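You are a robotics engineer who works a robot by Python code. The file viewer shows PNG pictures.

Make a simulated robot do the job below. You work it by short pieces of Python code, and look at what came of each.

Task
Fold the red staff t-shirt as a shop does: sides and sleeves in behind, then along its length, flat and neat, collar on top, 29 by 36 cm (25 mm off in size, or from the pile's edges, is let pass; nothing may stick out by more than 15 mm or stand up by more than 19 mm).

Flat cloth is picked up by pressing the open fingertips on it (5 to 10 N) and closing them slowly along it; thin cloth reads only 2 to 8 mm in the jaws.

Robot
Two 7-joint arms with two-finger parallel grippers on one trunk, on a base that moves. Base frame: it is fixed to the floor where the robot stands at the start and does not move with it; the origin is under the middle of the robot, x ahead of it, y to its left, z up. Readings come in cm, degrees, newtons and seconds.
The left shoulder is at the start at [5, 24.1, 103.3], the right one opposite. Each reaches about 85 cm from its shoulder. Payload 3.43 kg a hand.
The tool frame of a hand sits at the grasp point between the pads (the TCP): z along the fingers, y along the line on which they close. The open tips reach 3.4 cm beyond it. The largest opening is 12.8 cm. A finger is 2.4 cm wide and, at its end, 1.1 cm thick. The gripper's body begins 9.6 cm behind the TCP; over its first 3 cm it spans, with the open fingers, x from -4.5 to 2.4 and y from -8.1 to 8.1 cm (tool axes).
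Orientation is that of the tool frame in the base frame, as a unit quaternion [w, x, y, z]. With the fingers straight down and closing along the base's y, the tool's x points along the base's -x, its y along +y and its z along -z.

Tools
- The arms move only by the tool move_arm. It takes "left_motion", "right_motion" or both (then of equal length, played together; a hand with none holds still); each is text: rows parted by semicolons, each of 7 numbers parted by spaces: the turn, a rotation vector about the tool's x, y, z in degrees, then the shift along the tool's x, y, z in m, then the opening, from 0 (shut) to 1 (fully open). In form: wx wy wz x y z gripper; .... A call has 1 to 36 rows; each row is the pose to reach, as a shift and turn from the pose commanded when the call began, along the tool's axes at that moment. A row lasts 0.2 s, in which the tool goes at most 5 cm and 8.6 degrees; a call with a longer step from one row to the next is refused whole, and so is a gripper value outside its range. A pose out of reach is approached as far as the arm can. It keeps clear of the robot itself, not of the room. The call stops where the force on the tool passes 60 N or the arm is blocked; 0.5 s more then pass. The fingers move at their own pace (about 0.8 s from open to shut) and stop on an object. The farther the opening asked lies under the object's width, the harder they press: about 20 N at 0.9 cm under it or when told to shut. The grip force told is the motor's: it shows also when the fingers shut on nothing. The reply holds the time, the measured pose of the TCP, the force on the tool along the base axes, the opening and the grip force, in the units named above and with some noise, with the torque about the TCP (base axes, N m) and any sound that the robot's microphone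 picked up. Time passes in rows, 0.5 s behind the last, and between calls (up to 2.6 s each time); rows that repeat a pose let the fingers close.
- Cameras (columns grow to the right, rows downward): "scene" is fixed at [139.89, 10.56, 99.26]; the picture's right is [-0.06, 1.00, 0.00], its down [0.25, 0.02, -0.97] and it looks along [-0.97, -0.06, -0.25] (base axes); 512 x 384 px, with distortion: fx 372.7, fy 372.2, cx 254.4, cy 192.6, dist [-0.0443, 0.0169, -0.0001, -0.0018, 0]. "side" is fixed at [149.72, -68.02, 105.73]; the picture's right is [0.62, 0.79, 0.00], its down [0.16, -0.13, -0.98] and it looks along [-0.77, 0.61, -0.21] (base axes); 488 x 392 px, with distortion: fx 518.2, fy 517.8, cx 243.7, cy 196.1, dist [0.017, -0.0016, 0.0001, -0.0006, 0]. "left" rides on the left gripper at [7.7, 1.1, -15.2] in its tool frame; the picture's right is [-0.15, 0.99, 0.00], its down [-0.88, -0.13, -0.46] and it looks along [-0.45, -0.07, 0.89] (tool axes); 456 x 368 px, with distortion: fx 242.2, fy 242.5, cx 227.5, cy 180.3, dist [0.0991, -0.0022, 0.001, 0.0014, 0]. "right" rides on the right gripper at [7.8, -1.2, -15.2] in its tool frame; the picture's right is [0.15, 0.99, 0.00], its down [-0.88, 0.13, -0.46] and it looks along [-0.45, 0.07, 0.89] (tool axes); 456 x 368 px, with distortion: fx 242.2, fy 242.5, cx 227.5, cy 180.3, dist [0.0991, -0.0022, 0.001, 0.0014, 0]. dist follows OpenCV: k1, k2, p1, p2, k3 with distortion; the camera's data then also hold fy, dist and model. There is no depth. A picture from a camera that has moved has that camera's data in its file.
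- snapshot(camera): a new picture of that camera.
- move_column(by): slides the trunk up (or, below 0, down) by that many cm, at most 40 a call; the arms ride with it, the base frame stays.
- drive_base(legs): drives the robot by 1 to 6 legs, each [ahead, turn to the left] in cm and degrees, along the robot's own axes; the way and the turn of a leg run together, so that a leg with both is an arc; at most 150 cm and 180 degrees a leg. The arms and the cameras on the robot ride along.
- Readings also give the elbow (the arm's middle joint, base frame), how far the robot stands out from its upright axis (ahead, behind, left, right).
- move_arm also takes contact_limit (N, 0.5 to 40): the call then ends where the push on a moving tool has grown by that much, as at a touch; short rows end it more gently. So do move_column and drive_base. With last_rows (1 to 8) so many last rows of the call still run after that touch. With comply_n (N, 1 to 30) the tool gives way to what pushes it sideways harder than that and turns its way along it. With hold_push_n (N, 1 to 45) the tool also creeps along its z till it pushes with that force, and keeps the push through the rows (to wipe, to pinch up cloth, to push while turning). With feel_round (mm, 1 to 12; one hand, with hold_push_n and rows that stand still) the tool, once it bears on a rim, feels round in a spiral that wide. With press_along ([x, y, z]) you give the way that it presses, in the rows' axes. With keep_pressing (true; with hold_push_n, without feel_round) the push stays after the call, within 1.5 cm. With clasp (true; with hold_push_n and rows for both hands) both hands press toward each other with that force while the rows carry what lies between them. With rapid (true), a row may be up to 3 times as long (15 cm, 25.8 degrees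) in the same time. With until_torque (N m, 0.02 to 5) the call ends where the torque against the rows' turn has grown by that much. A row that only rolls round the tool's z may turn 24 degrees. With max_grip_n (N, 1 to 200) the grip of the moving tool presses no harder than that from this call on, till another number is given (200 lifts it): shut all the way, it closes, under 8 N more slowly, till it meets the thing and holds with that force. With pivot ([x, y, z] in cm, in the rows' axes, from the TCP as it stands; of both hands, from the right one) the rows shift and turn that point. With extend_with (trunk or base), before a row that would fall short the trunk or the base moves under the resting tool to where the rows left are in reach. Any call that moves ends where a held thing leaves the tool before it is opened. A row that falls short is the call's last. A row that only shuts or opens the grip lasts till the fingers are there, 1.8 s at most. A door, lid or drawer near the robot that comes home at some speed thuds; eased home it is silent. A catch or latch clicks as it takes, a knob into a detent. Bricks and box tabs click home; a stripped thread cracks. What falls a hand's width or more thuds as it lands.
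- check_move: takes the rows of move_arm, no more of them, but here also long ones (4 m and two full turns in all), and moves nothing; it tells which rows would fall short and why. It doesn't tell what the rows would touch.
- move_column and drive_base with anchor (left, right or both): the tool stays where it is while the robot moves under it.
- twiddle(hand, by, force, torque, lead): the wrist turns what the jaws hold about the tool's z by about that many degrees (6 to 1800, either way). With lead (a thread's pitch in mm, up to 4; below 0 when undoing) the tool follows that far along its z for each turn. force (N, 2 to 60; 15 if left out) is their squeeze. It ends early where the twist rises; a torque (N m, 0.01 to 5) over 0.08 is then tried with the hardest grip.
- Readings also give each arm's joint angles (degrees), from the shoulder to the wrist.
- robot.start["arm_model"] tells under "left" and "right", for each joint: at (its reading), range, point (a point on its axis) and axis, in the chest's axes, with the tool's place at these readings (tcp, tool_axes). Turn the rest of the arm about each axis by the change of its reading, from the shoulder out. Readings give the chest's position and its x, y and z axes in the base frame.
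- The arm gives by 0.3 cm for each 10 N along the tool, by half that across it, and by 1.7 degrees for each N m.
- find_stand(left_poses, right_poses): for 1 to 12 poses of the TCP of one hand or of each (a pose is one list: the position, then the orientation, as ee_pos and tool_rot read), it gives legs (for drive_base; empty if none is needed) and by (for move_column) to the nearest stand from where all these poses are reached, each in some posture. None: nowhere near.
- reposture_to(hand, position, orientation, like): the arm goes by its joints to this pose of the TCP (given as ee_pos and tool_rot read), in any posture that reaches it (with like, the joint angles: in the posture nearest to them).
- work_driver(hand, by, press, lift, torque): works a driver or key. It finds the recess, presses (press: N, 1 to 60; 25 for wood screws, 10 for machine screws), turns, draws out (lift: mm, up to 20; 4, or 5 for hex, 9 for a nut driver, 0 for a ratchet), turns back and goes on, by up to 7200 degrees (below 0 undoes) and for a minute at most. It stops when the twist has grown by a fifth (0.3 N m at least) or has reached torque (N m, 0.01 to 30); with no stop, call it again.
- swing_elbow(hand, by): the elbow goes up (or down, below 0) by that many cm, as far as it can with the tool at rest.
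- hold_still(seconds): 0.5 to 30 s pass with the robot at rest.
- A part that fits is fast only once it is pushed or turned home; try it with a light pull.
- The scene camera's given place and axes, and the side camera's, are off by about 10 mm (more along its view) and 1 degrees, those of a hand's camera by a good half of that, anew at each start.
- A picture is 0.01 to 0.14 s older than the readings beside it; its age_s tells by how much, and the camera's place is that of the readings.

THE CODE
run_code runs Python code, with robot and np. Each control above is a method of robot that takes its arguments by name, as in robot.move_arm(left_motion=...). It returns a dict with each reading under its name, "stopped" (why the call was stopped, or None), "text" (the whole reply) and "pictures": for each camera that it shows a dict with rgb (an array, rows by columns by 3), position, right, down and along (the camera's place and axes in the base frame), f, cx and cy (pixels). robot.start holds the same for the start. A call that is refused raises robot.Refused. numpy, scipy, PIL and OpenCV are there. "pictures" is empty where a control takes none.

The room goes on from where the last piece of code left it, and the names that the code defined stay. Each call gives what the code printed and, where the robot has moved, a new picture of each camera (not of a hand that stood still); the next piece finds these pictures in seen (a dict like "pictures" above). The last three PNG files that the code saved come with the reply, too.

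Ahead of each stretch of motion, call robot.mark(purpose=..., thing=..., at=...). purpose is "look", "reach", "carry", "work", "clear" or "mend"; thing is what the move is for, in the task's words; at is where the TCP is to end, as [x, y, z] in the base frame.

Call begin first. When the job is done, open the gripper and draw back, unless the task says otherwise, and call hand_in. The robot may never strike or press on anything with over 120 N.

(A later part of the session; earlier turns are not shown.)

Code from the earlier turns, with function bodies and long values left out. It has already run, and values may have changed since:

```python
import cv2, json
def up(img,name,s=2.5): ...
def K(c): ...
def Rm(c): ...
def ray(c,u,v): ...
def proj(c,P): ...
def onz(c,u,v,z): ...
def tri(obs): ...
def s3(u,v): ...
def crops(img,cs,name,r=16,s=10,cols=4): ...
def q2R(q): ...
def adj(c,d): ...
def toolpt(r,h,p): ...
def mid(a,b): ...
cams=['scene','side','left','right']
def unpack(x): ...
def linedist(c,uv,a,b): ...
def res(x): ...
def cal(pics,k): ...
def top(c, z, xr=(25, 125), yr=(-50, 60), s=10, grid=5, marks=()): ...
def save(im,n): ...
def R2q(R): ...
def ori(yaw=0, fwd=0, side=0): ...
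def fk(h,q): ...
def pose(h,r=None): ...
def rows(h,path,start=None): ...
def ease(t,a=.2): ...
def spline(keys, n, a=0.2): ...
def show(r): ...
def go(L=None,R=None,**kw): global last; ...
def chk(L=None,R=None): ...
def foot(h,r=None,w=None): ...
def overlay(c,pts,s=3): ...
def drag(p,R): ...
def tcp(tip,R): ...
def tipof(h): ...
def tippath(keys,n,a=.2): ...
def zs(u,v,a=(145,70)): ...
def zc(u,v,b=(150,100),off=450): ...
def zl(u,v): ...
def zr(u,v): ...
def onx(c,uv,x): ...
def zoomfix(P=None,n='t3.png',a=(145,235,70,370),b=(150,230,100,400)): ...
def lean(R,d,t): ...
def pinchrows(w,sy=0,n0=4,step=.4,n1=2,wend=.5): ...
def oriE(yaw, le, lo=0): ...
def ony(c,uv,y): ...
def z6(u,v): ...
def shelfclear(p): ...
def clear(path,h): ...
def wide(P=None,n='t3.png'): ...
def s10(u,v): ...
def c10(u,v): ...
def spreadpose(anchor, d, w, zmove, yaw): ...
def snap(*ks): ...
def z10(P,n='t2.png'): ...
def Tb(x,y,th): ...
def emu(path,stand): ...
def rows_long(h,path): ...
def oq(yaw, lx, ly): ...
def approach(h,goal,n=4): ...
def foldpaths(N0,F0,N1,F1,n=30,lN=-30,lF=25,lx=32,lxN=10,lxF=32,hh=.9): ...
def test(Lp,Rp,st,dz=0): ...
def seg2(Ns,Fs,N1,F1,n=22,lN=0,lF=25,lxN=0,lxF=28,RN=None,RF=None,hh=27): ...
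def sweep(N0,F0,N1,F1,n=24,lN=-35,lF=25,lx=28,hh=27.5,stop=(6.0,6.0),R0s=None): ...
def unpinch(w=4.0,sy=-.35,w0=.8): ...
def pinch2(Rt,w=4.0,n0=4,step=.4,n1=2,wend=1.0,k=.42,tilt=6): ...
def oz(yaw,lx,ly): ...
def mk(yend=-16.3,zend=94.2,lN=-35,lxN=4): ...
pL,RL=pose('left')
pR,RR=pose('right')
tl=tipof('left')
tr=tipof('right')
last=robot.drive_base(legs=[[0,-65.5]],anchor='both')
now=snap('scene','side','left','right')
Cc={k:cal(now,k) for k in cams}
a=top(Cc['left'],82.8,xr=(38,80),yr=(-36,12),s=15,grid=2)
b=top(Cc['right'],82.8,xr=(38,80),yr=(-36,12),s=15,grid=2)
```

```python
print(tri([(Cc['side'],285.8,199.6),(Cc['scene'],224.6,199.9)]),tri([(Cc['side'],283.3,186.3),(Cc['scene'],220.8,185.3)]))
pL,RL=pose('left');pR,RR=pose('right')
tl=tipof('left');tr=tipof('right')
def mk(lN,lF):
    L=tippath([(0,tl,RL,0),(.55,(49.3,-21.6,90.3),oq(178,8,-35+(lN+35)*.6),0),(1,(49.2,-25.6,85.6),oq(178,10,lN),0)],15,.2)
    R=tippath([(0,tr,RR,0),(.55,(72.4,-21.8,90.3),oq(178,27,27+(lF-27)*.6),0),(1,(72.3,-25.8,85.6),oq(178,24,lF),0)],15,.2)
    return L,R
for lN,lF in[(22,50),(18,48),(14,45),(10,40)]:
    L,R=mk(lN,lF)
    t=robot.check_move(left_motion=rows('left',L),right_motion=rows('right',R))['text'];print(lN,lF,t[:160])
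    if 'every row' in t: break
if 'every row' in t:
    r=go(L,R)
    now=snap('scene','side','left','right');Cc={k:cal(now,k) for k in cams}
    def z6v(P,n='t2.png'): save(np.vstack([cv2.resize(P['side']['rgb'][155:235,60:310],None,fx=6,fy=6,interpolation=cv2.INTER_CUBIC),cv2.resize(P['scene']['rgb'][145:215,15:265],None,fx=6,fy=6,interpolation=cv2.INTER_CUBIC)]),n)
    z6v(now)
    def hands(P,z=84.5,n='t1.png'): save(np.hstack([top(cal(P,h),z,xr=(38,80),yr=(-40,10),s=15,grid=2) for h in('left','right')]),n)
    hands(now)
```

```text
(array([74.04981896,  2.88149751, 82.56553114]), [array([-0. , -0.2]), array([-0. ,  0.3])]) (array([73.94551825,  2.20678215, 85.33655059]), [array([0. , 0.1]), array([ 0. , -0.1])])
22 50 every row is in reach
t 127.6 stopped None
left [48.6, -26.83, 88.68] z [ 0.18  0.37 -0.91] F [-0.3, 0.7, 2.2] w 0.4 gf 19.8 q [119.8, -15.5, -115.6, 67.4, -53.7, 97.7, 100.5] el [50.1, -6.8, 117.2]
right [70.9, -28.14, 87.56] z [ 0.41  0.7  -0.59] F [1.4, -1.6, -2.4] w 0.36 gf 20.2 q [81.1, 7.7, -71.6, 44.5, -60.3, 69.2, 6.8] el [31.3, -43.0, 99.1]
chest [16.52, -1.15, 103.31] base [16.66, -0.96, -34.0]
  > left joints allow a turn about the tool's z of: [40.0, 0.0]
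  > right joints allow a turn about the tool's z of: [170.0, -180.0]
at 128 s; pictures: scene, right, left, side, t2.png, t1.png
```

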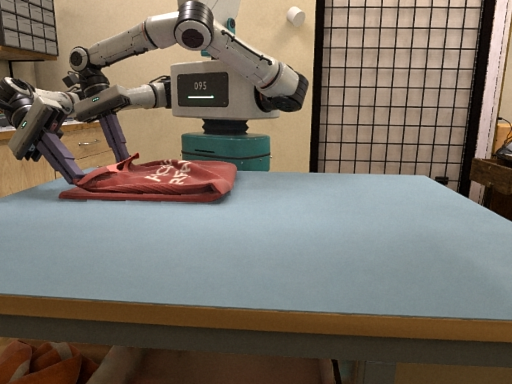

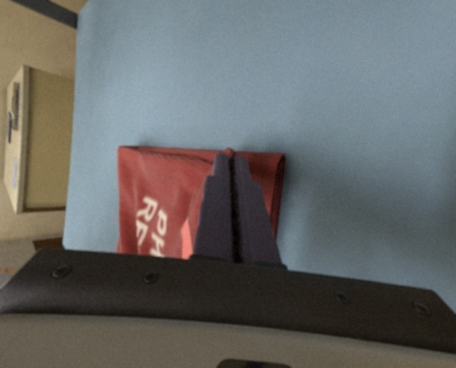

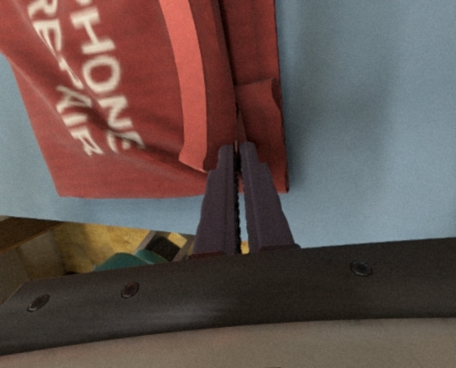

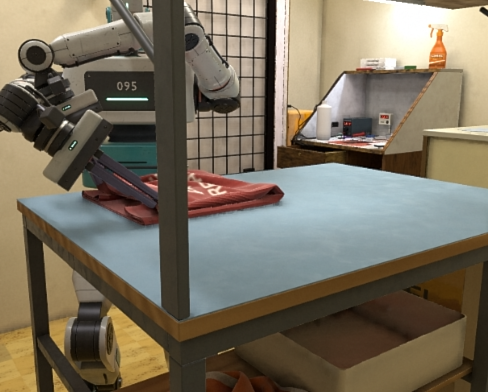

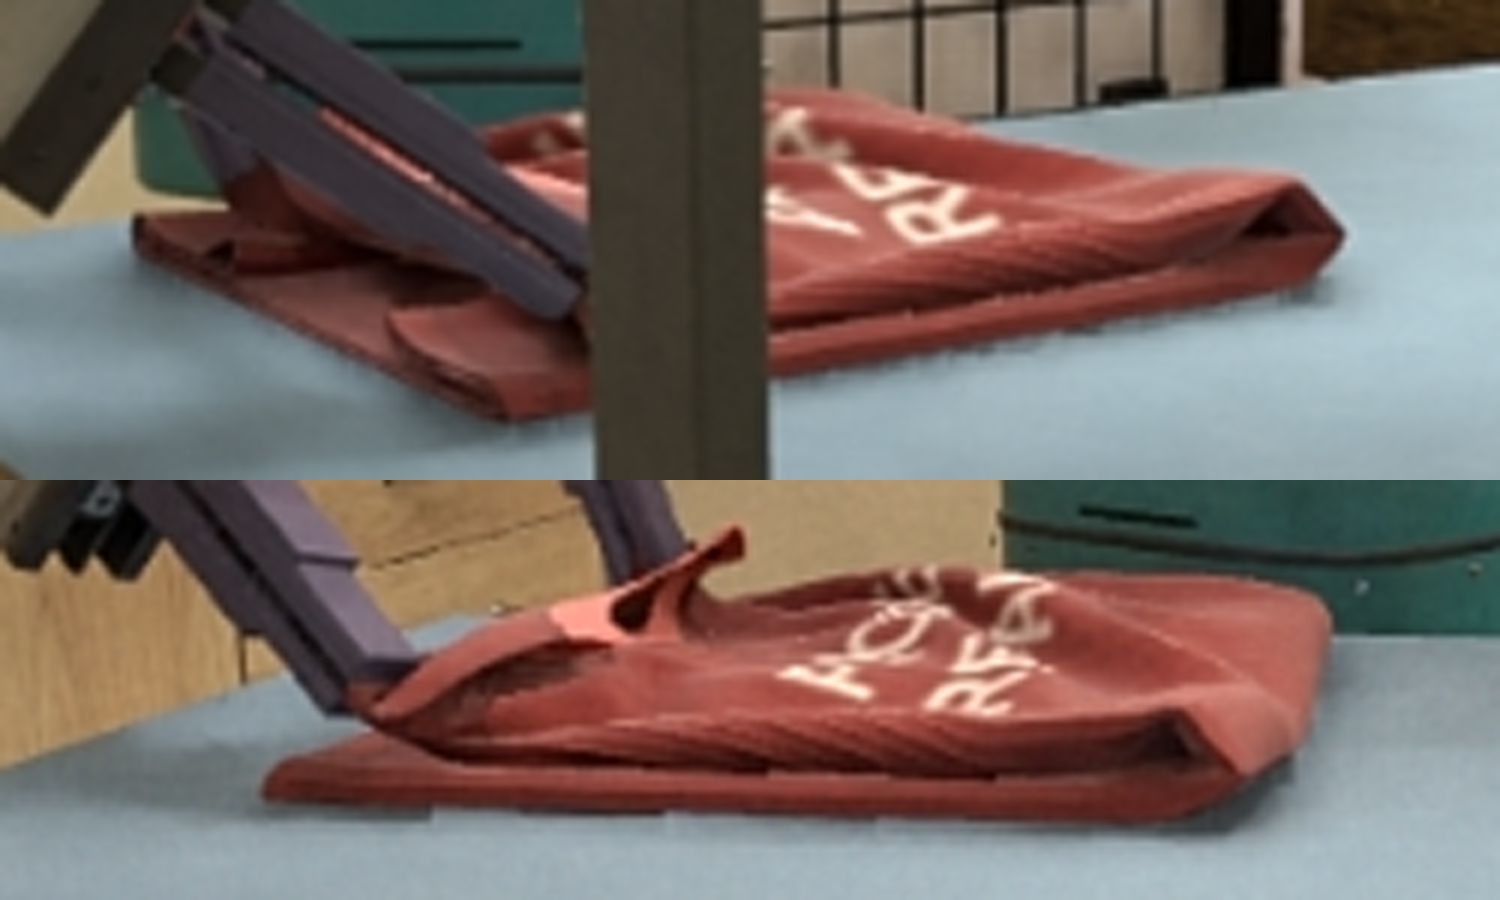

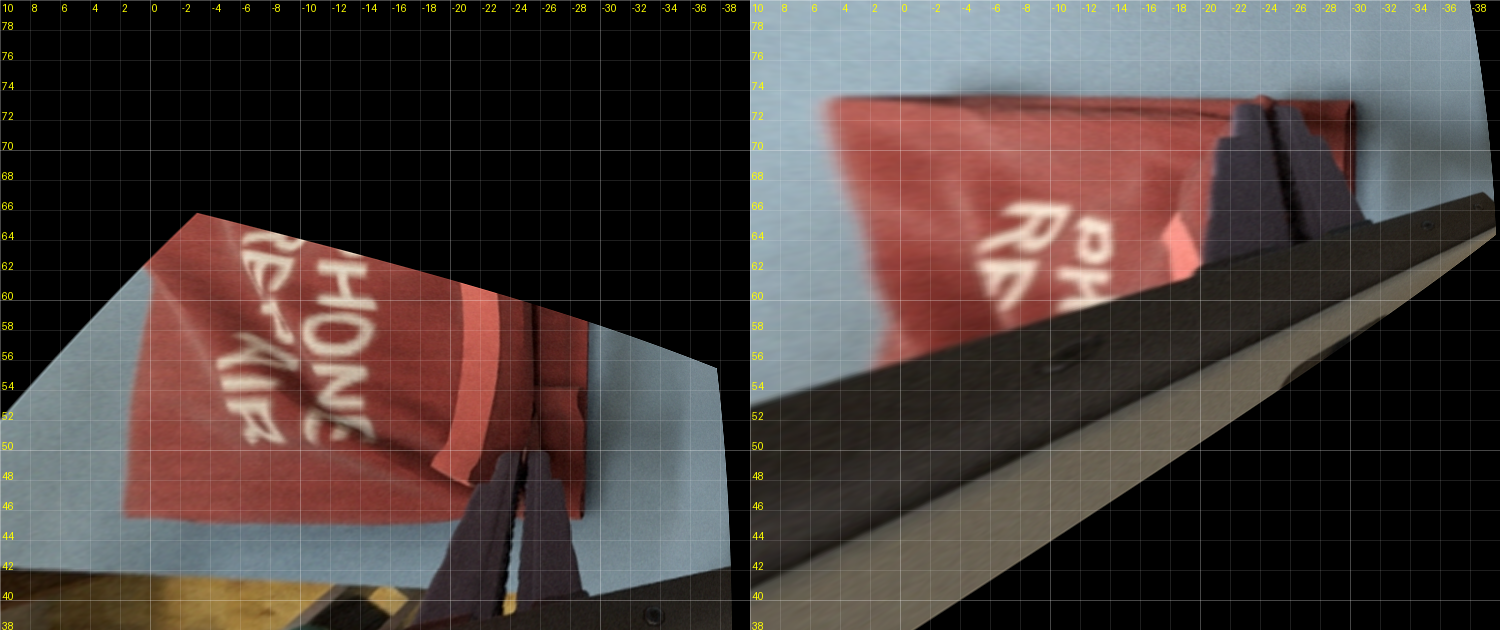

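```python
up(now['left']['rgb'][0:230,0:320],'t1.png',4.5)
up(now['right']['rgb'][120:270,100:320],'t2.png',6)
save(np.vstack([cv2.resize(now['side']['rgb'][160:230,170:300],None,fx=10,fy=10,interpolation=cv2.INTER_CUBIC),cv2.resize(now['scene']['rgb'][148:208,115:245],None,fx=10,fy=10,interpolation=cv2.INTER_CUBIC)]),'t3.png')
print(tipof('left'),tipof('right'))
```

```text
[ 49.20862468 -25.58727523  85.57432598] [ 72.28616872 -25.75998267  85.5664971 ]
at 128 s; pictures: t1.png, t2.png, t3.png
```

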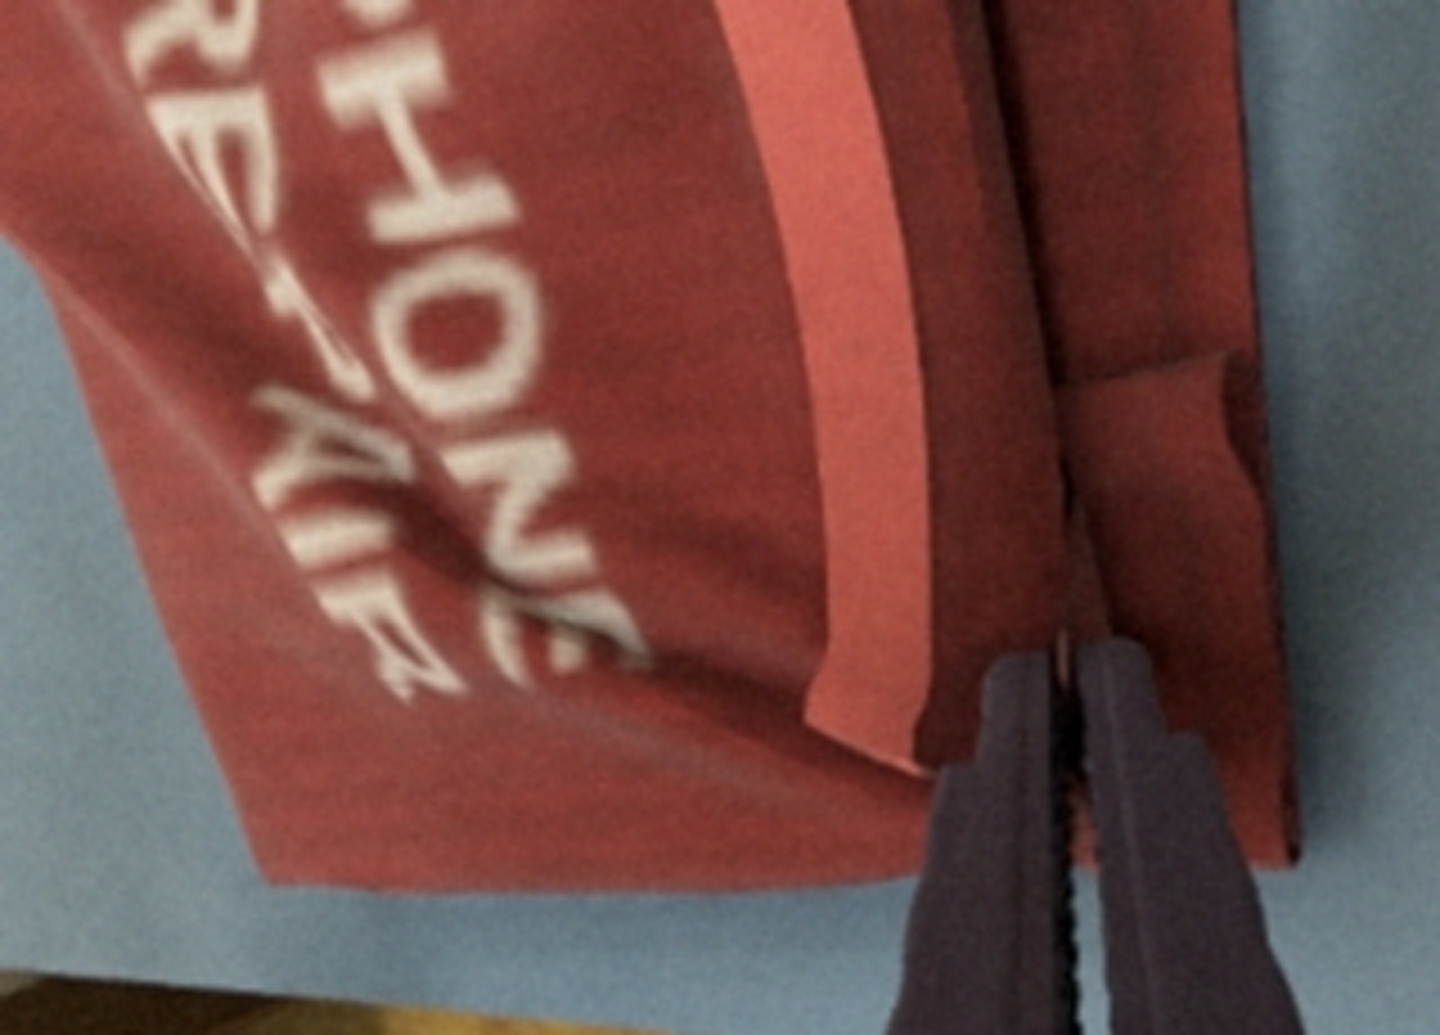

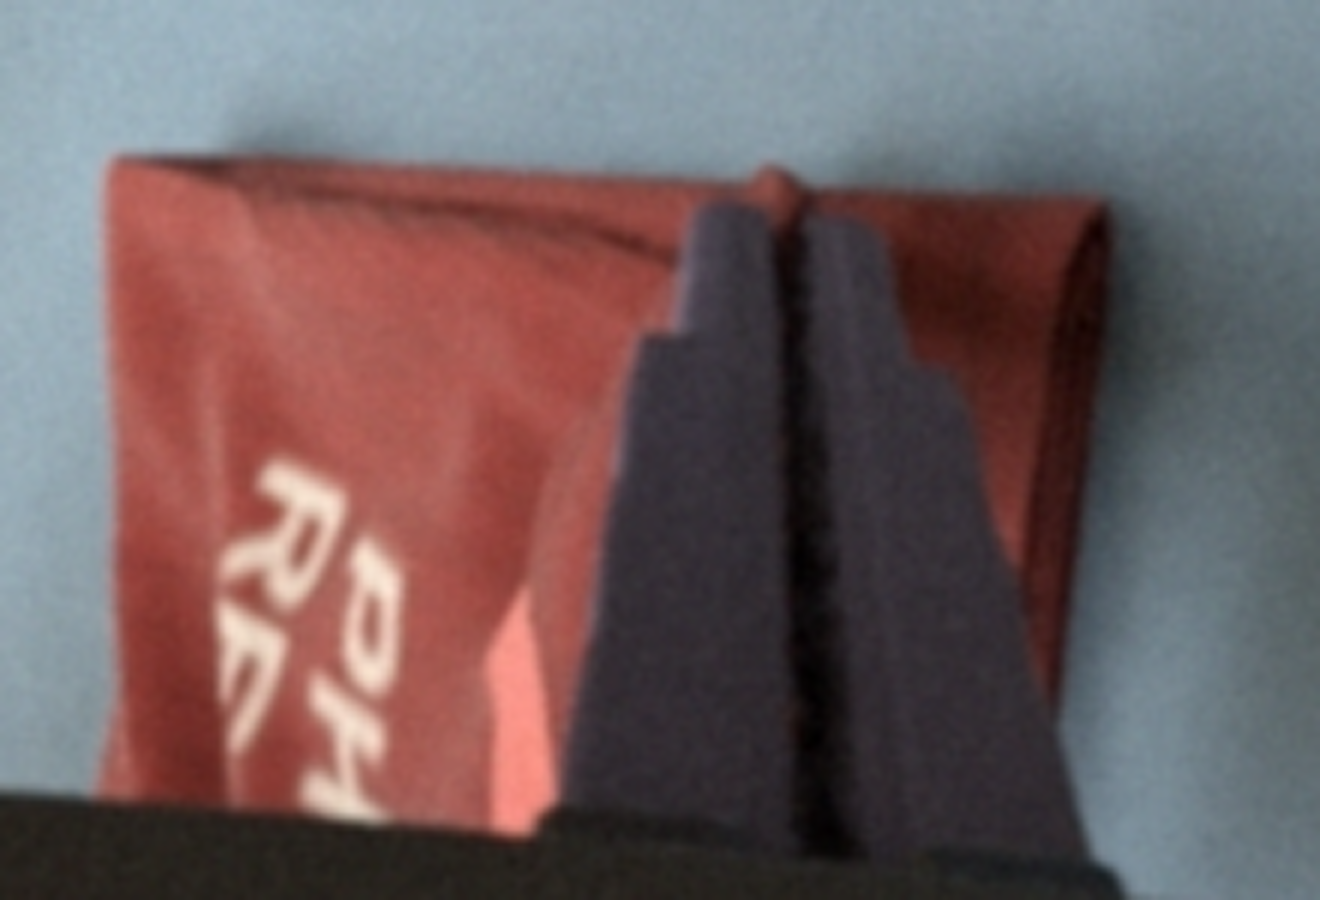

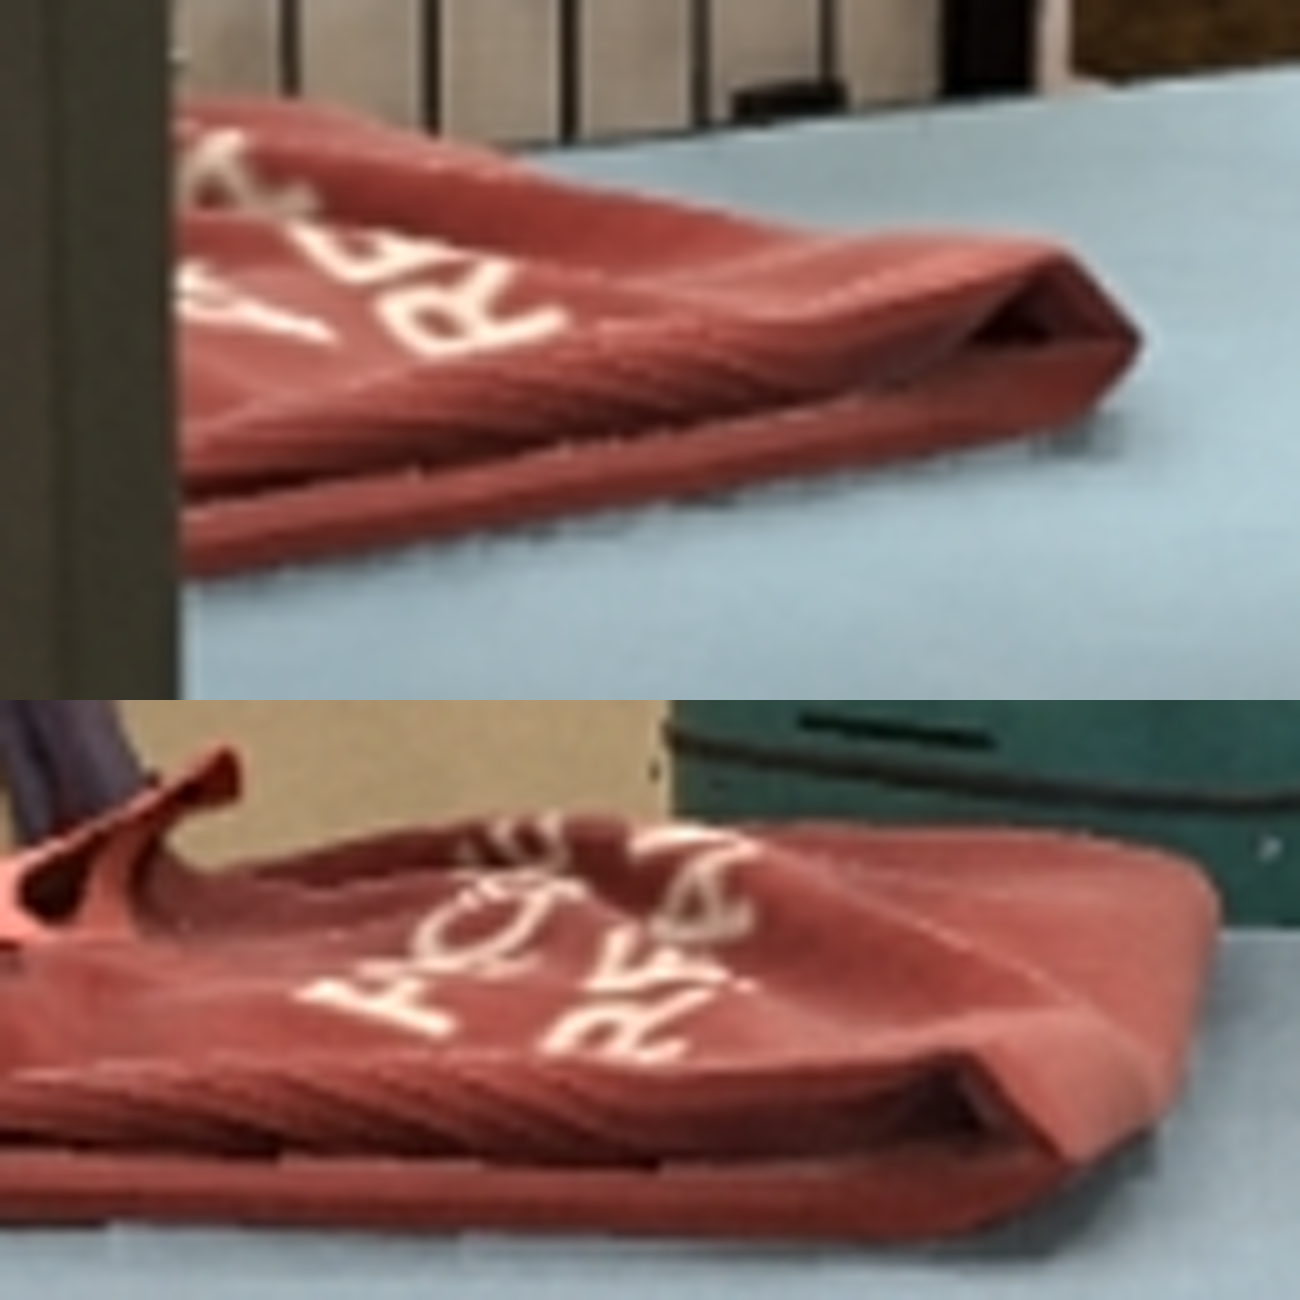

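```python
def curve3d(c1,pts1,c2,pts2):
    pts2=np.array(pts2,float);dense=np.vstack([np.linspace(pts2[i],pts2[i+1],30) for i in range(len(pts2)-1)])
    for uv in pts1:
        zs_=np.arange(82,92,.05);P=np.array([onz(c1,*uv,z) for z in zs_]);q=proj(c2,P)
        d=np.linalg.norm(q[:,None]-dense[None],axis=2).min(1);i=d.argmin();print(P[i].round(1),d[i].round(1))
l45=lambda u,v:((u+.5)/4.5-.5,(v+.5)/4.5-.5)
sc=lambda u,v:(115+(u+.5)/10-.5,148+(v-700+.5)/10-.5)
curve3d(Cc['left'],[l45(*p) for p in[(60,290),(150,395),(250,490),(340,620),(520,695),(780,790)]],Cc['scene'],[sc(*p) for p in[(1140,1040),(1100,1015),(900,910),(750,840),(600,815),(400,825),(250,865),(150,870)]])
print('letters')
print(tri([(Cc['left'],*l45(455,335)),(Cc['scene'],*sc(470,935))]))
print(tri([(Cc['left'],*l45(430,145)),(Cc['scene'],*sc(390,975))]))
print('near fold corner',tri([(Cc['left'],*l45(268,882)),(Cc['scene'],*sc(1205,875))]))
sd=lambda u,v:(170+(u+.5)/10-.5,160+(v+.5)/10-.5)
for a,b in[((1060,250),(965,1050)),((1140,340),(1070,1160)),((1080,420),(975,1230))]: print(tri([(Cc['side'],*sd(*a)),(Cc['scene'],*sc(*b))]))
```

```text
[60.2 -3.5 86.1] 0.0
[57.9 -4.9 86.1] 0.1
[55.5 -7.7 86.7] 0.0
[52.6 -8.1 86.2] 0.1
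[ 50.5 -13.   86.4] 0.1
[ 47.8 -18.5  85.5] 0.1
letters
(array([ 57.71342629, -13.19267847,  84.93162053]), [array([ 2.2, -1.1]), array([ 0.7, -0.7])])
(array([ 60.88462977, -13.999882  ,  84.64772505]), [array([ 3. , -1.6]), array([ 1. , -0.9])])
near fold corner (array([45.47308482,  2.18479404, 84.28692248]), [array([-0.7,  0.3]), array([-0.2,  0.3])])
(array([73.6267833 ,  0.38668875, 85.80288815]), [array([0. , 0.3]), array([ 0. , -0.3])])
(array([73.94638938,  2.32643053, 83.80619544]), [array([0. , 0.1]), array([ 0. , -0.1])])
(array([74.10832125,  0.57811796, 82.44690566]), [array([-0. , -0.1]), array([-0. ,  0.1])])
at 128 s; pictures: none, as the robot has not moved
```

```python
pL,RL=pose('left');pR,RR=pose('right')
tl=tipof('left');tr=tipof('right')
a=tl+[.8,.3,0];b=tr+[.8,.2,-.1]
L=tippath([(0,tl,RL,0),(1,a,oq(178,10,20),0)],4,.3);R=tippath([(0,tr,RR,0),(1,b,RR,0)],4,.3)
RL2=oq(178,10,20)
L+=tippath([(0,a,RL2,.4),(.45,a+[0,-1.3,.5],oq(178,8,12),3.6),(1,a+[1,-3.0,6.5],oq(172,5,-8),4.5)],13,.12)
R+=tippath([(0,b,RR,.4),(.45,b+[0,-.9,1.1],oq(178,22,44),3.6),(1,b+[0,-7.5,5.5],oq(178,18,30),4.0)],13,.12)
t=robot.check_move(left_motion=rows('left',L),right_motion=rows('right',R))['text'];print(t)
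if 'every row' in t:
    robot.mark(purpose='clear',thing='red staff t-shirt: let go of the shoulders',at=list(R[-1][0]))
    r=go(L,R)
    now=snap('scene','side','left','right');Cc={k:cal(now,k) for k in cams}
    z6v(now);hands(now)
```

```text
right hand would fall short: row 15, 16, 17 (row 15: joint 4 at its end (1 is at the shoulder); short by 0.9 cm and 1.0 degrees; no clear posture reaches the last pose from here; it does with the base 10.0 cm ahead and 0.0 to the left; it does with the tool turned by [-1.0, -13.0, -8.0] degrees about the base axes; with extend_with the robot looks for a place from which the rows are in reach)
at 128 s; pictures: scene, side
```

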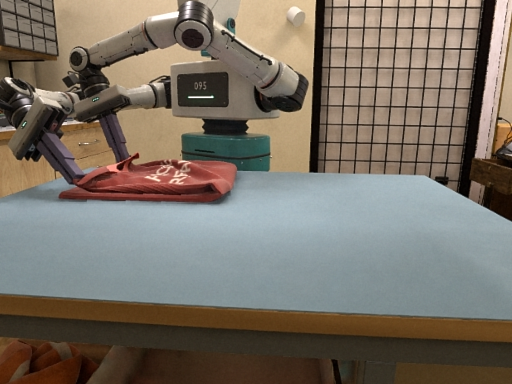

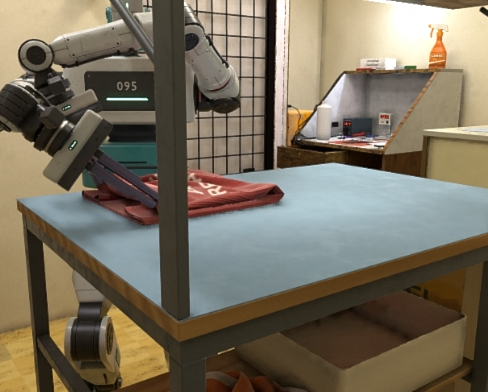

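```python
L=tippath([(0,tl,RL,0),(1,a,oq(178,10,20),0)],4,.3);R=tippath([(0,tr,RR,0),(1,b,RR,0)],4,.3)
L+=tippath([(0,a,RL2,.4),(.45,a+[0,-1.3,.5],oq(178,8,12),3.6),(1,a+[1,-3.0,6.5],oq(172,5,-8),4.5)],13,.12)
R+=tippath([(0,b,RR,.4),(.45,b+[0,-.9,1.1],oq(178,25,45),3.6),(1,b+[-1.5,-7.5,5.5],oq(178,28,36),4.0)],13,.12)
t=robot.check_move(left_motion=rows('left',L),right_motion=rows('right',R))['text'];print(t)
if 'every row' in t:
    robot.mark(purpose='clear',thing='red staff t-shirt: let go of the shoulders',at=list(R[-1][0]))
    r=go(L,R)
    now=snap('scene','side','left','right');Cc={k:cal(now,k) for k in cams}
    z6v(now);hands(now)
```

```text
every row is in reach
t 131.5 stopped None
left [50.73, -27.91, 95.49] z [ 0.09 -0.14 -0.99] F [-0.4, -0.3, -0.8] w 4.49 gf 0.0 q [127.8, 8.2, -106.5, 90.1, -59.6, 76.0, 101.3] el [56.1, 4.3, 121.8]
right [70.02, -34.87, 93.44] z [ 0.47  0.52 -0.71] F [0.2, -1.8, -3.2] w 4.03 gf 0.0 q [90.8, 13.6, -74.8, 49.2, -66.6, 71.5, 9.8] el [29.5, -45.6, 104.3]
chest [16.53, -1.16, 103.31] base [16.66, -0.96, -34.0]
  > left joints allow a turn about the tool's z of: [280.0, -100.0]
  > right joints allow a turn about the tool's z of: [170.0, -180.0]
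at 132 s; pictures: scene, right, left, side, t2.png, t1.png
```

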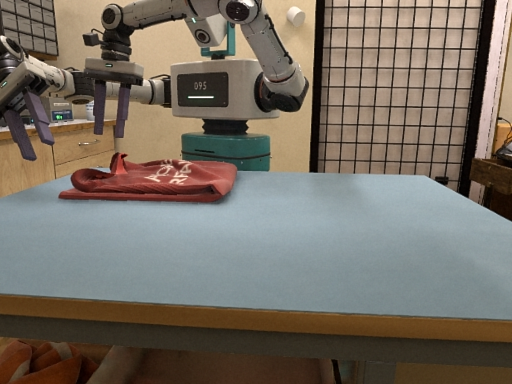

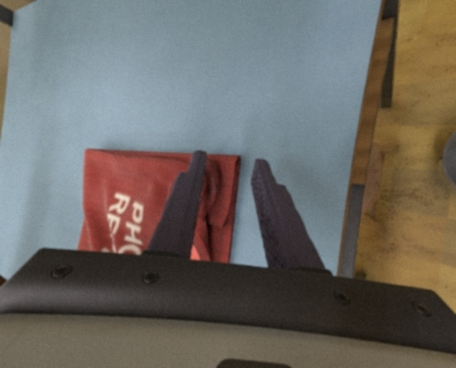

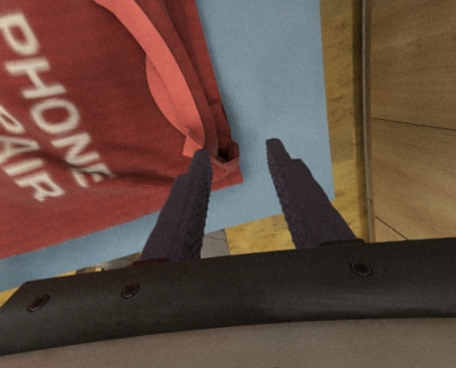

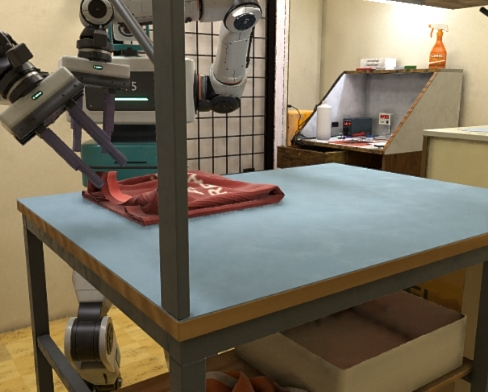

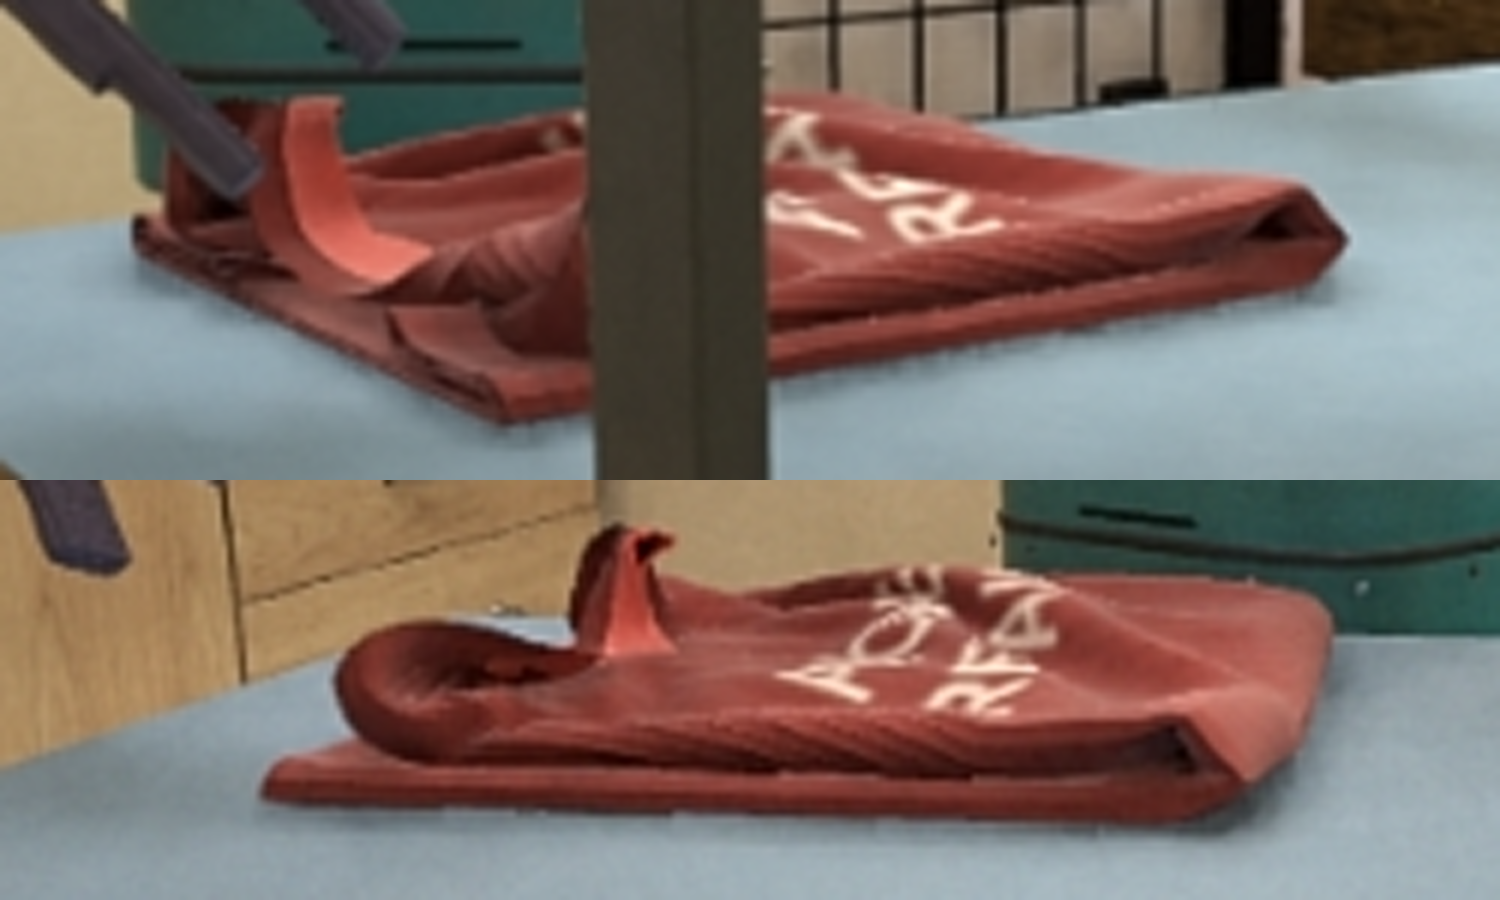

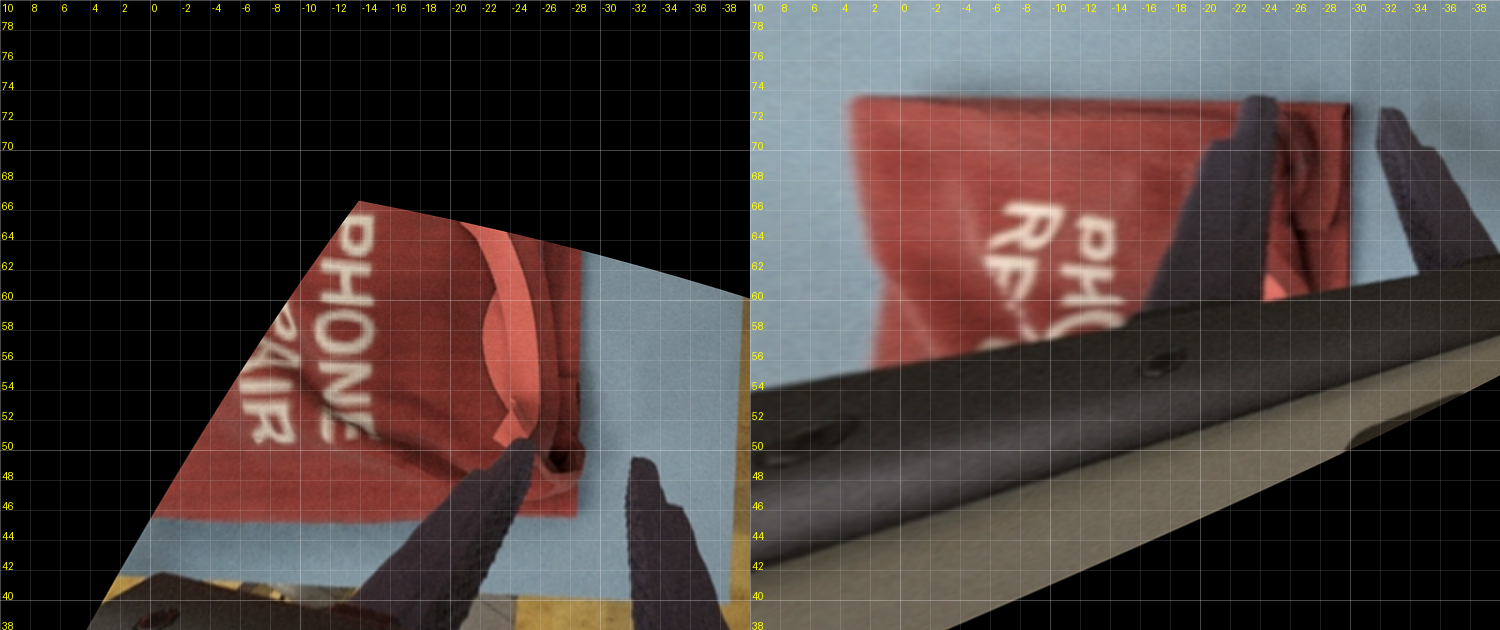

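```python
pL,RL=pose('left');pR,RR=pose('right')
tl=tipof('left');tr=tipof('right')
Rk=oz(268,0,0)
L=tippath([(0,tl,RL,4.5),(.5,(53,-8,94),oq(150,0,-5),4.5),(1,(60,7,92),oq(135,0,-5),4.5)],16,.2)
R=tippath([(0,tr,RR,4.0),(.45,(66,-27,92.5),oz(225,12,18),9),(.8,(60.2,-17,89.5),Rk,12.8),(1,(60,-15.5,85.0),Rk,12.8)],20,.12)
L+=[L[-1]]*4
R2=tippath([(0,(60,-15.5,85.0),Rk,12.8),(.2,(59.9,-19.5,84.65),Rk,12.8),(.55,(59.7,-27.5,84.45),Rk,12.8),(.85,(59.5,-34,83.5),Rk,12.8),(1,(59.4,-36.3,87),Rk,12.8)],16,.1)
t=robot.check_move(left_motion=rows('left',L+[L[-1]]*16),right_motion=rows('right',R+R2))['text'];print(t)
if 'every row' in t:
    robot.mark(purpose='work',thing='red staff t-shirt: turn the collar out flat',at=list(R2[-1][0]))
    r=go(L+[L[-1]]*16,R+R2)
    now=snap('scene','side','left','right');Cc={k:cal(now,k) for k in cams}
    z6v(now);hands(now)
```

```text
right hand would fall short: row 6, 7, 8, 9, 10, 11 (row 6: the arm is stretched; short by 1.1 cm and 9.0 degrees; another posture of the arm reaches the last pose; with extend_with the robot looks for a place from which the rows are in reach)
at 132 s; pictures: scene, side
```

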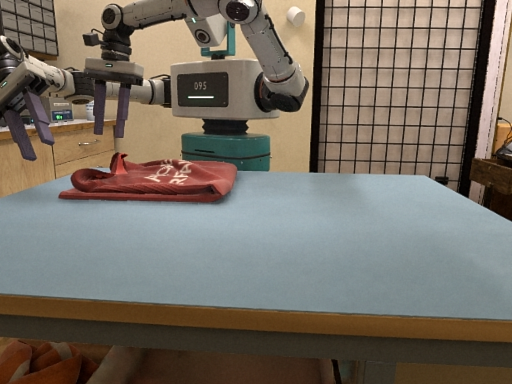

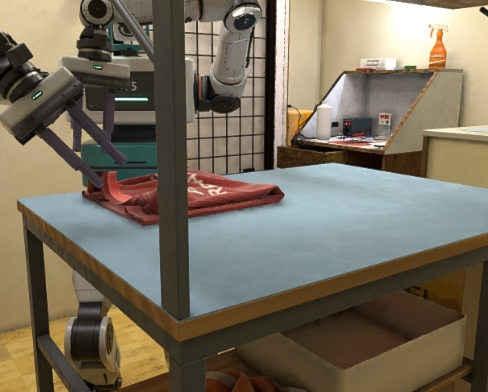

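```python
Rk=oq(268,0,6)
R=tippath([(0,tr,RR,4.0),(.45,(65,-27,92.5),oq(225,17,20),9),(.8,(60.2,-17,89.5),Rk,12.8),(1,(60,-15.5,85.05),Rk,12.8)],20,.12)
R2=tippath([(0,(60,-15.5,85.05),Rk,12.8),(.2,(59.9,-19.5,84.75),Rk,12.8),(.55,(59.7,-27.5,84.55),Rk,12.8),(.85,(59.5,-34,83.6),Rk,12.8),(1,(59.4,-36.3,87),Rk,12.8)],16,.1)
t=robot.check_move(left_motion=rows('left',L+[L[-1]]*16),right_motion=rows('right',R+R2))['text'];print(t)
if 'every row' in t:
    robot.mark(purpose='work',thing='red staff t-shirt: turn the collar out flat',at=list(R2[-1][0]))
    r=go(L+[L[-1]]*16,R+R2)
    now=snap('scene','side','left','right');Cc={k:cal(now,k) for k in cams}
    z6v(now);hands(now)
```

```text
every row is in reach
t 139.2 stopped None
left [59.99, 7.31, 95.35] z [-0.01 -0.08 -1.  ] F [-1.9, -0.5, -0.2] w 4.49 gf 0.1 q [131.8, 78.1, -101.2, 126.4, -63.9, 103.7, 41.1] el [56.2, 37.2, 108.6]
right [59.37, -36.68, 90.41] z [-0.    0.1  -0.99] F [0.0, -0.3, -1.1] w 12.67 gf 0.1 q [99.3, 10.6, -85.5, 57.3, -79.8, 98.9, -73.7] el [30.3, -44.0, 108.5]
chest [16.52, -1.16, 103.33] base [16.66, -0.96, -34.0]
  > left joints allow a turn about the tool's z of: [210.0, -130.0]
  > right joints allow a turn about the tool's z of: [250.0, -90.0]
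at 139 s; pictures: scene, right, left, side, t2.png, t1.png
```

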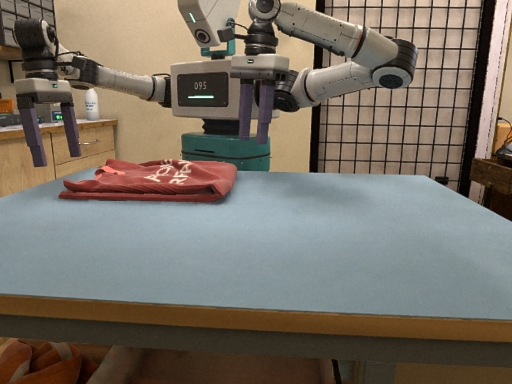

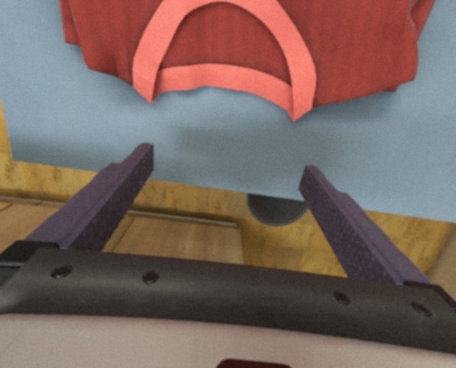

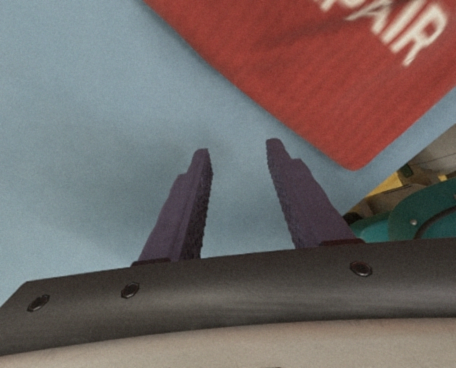

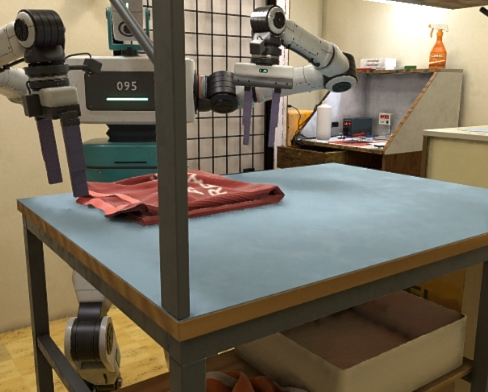

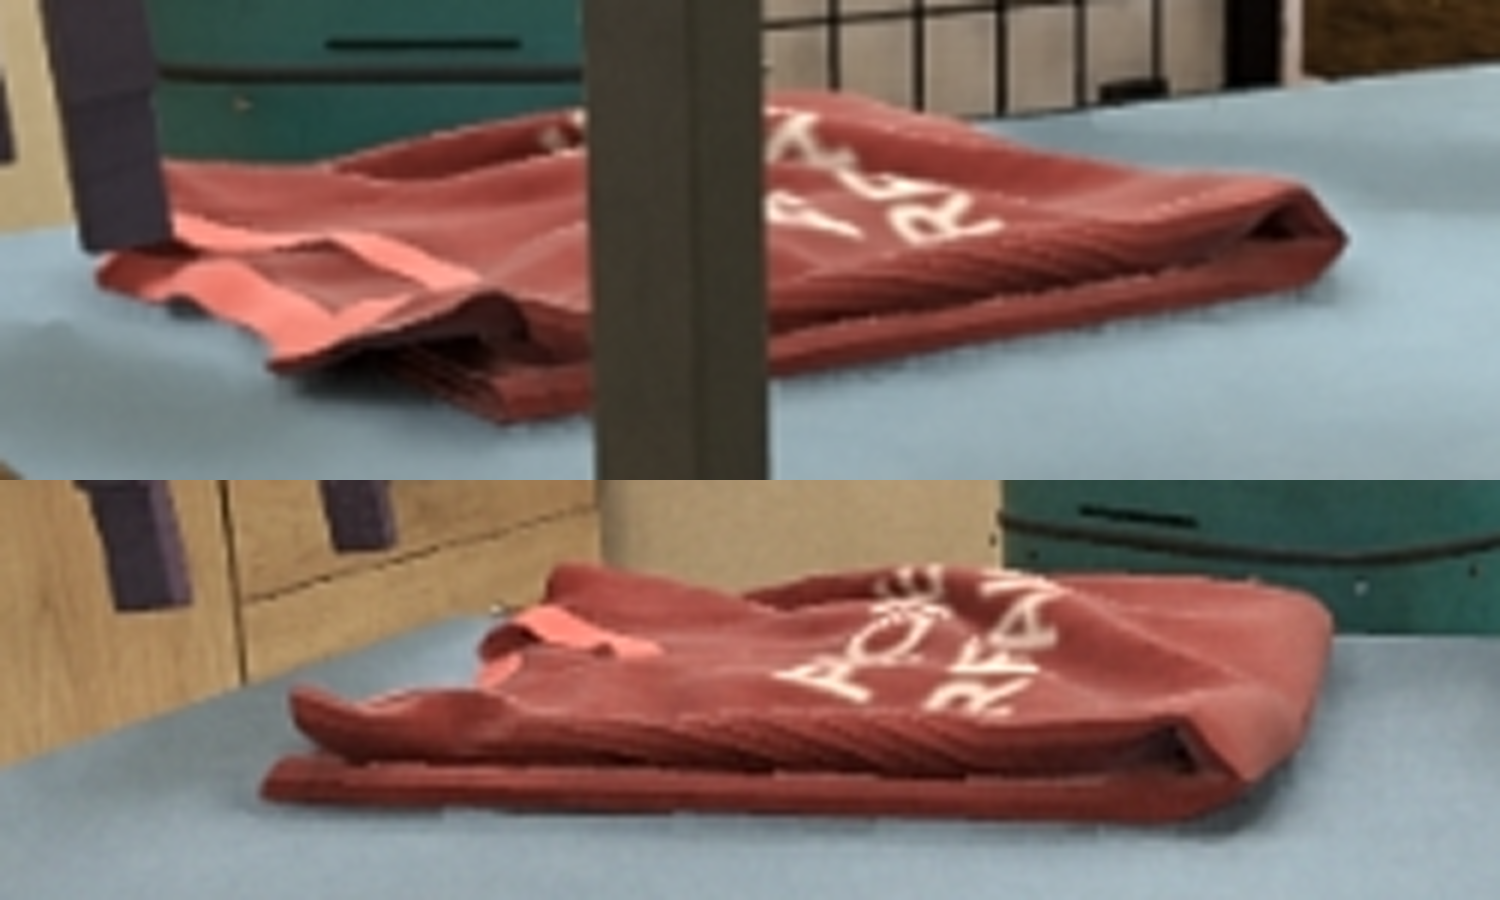

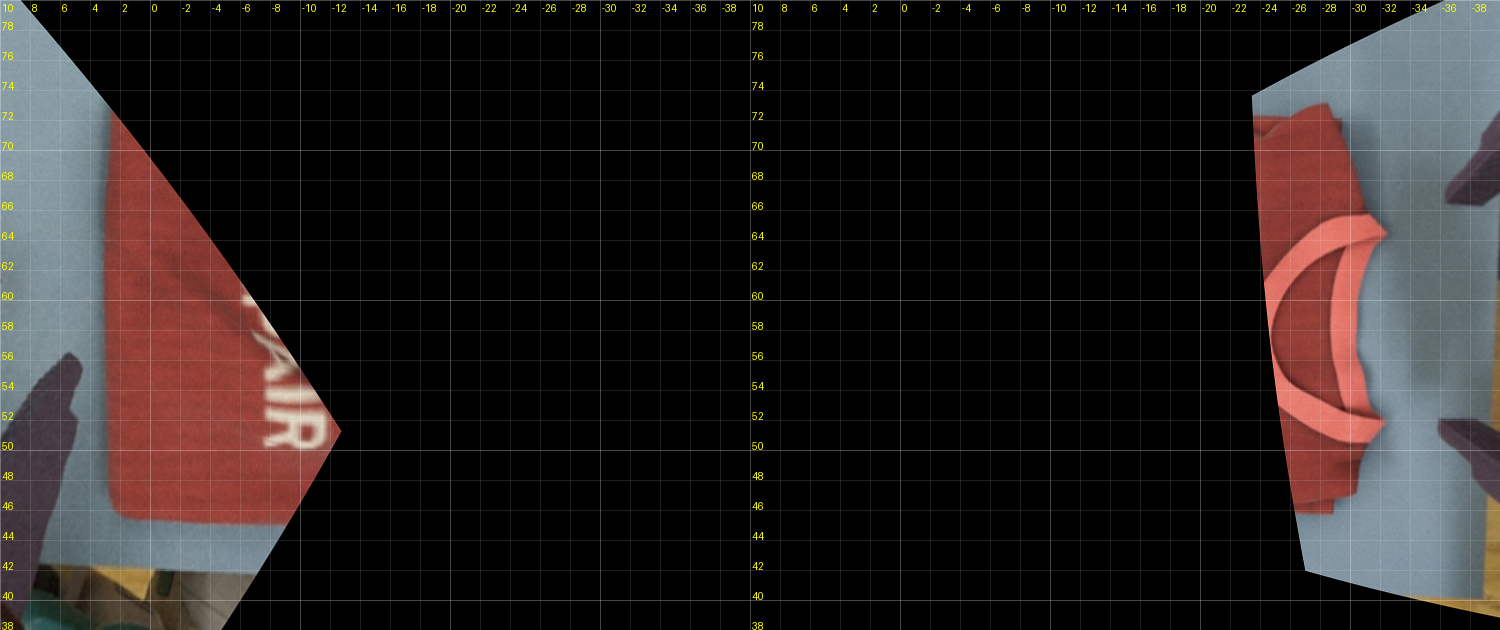

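```python
s6=lambda u,v:(60+(u+.5)/6-.5,155+(v+.5)/6-.5)
c6=lambda u,v:(15+(u+.5)/6-.5,145+(v-480+.5)/6-.5)
up(now['right']['rgb'][0:150],'t1.png',3.3)
for n,o in {'Fcorner':[('scene',c6(295,688)),('side',s6(490,292))],'Fcorner2':[('scene',c6(295,688)),('right',(416,76))],'Ncorner':[('scene',c6(555,568)),('right',(87,69))],
 'Ftip':[('side',s6(268,366)),('right',(296,121))],'Ntip':[('side',s6(97,272)),('right',(150,102))],'hemF':[('side',s6(505,415)),('scene',c6(262,795))],
 'foldF':[('side',s6(1347,240)),('scene',c6(1245,778))],'foldFtop':[('side',s6(1305,183)),('scene',c6(1185,712))]}.items():
    p,e=tri([(Cc[k],*uv) for k,uv in o]);print(n,p.round(1),e)
for u,v in[(1100,575),(1200,578),(1290,588)]: print(onx(Cc['scene'],c6(u,v),47).round(1))
for u,v in[(600,715),(800,718),(1000,718)]: print(onx(Cc['scene'],c6(u,v),71).round(1))
```

```text
Fcorner [ 71.7 -28.4  85.6] [array([ 0. , -0.4]), array([0. , 0.4])]
Fcorner2 [ 72.4 -28.2  85.6] [array([-0.7, -0.1]), array([-0.4, -1.7])]
Ncorner [ 47.6 -30.4  85.7] [array([-0.4,  0.1]), array([-0.8, -1.3])]
Ftip [ 65.3 -32.5  82.8] [array([-0.9,  0.1]), array([ 0.9, -1.4])]
Ntip [ 51.5 -32.3  83.1] [array([-0.6, -0.1]), array([ 0.5, -1.2])]
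hemF [ 73.4 -28.9  82.4] [array([0. , 0.3]), array([ 0. , -0.3])]
foldF [74.   2.4 83.6] [array([-0. , -0.1]), array([-0. ,  0.1])]
foldFtop [73.8  0.6 85.7] [array([0. , 0.3]), array([ 0. , -0.3])]
[47.  -7.1 85.7]
[47.  -2.8 85.6]
[47.   1.  85.2]
[ 71.  -18.8  84.6]
[ 71.  -12.2  84.6]
[71.  -5.8 84.7]
at 139 s; pictures: t1.png
```

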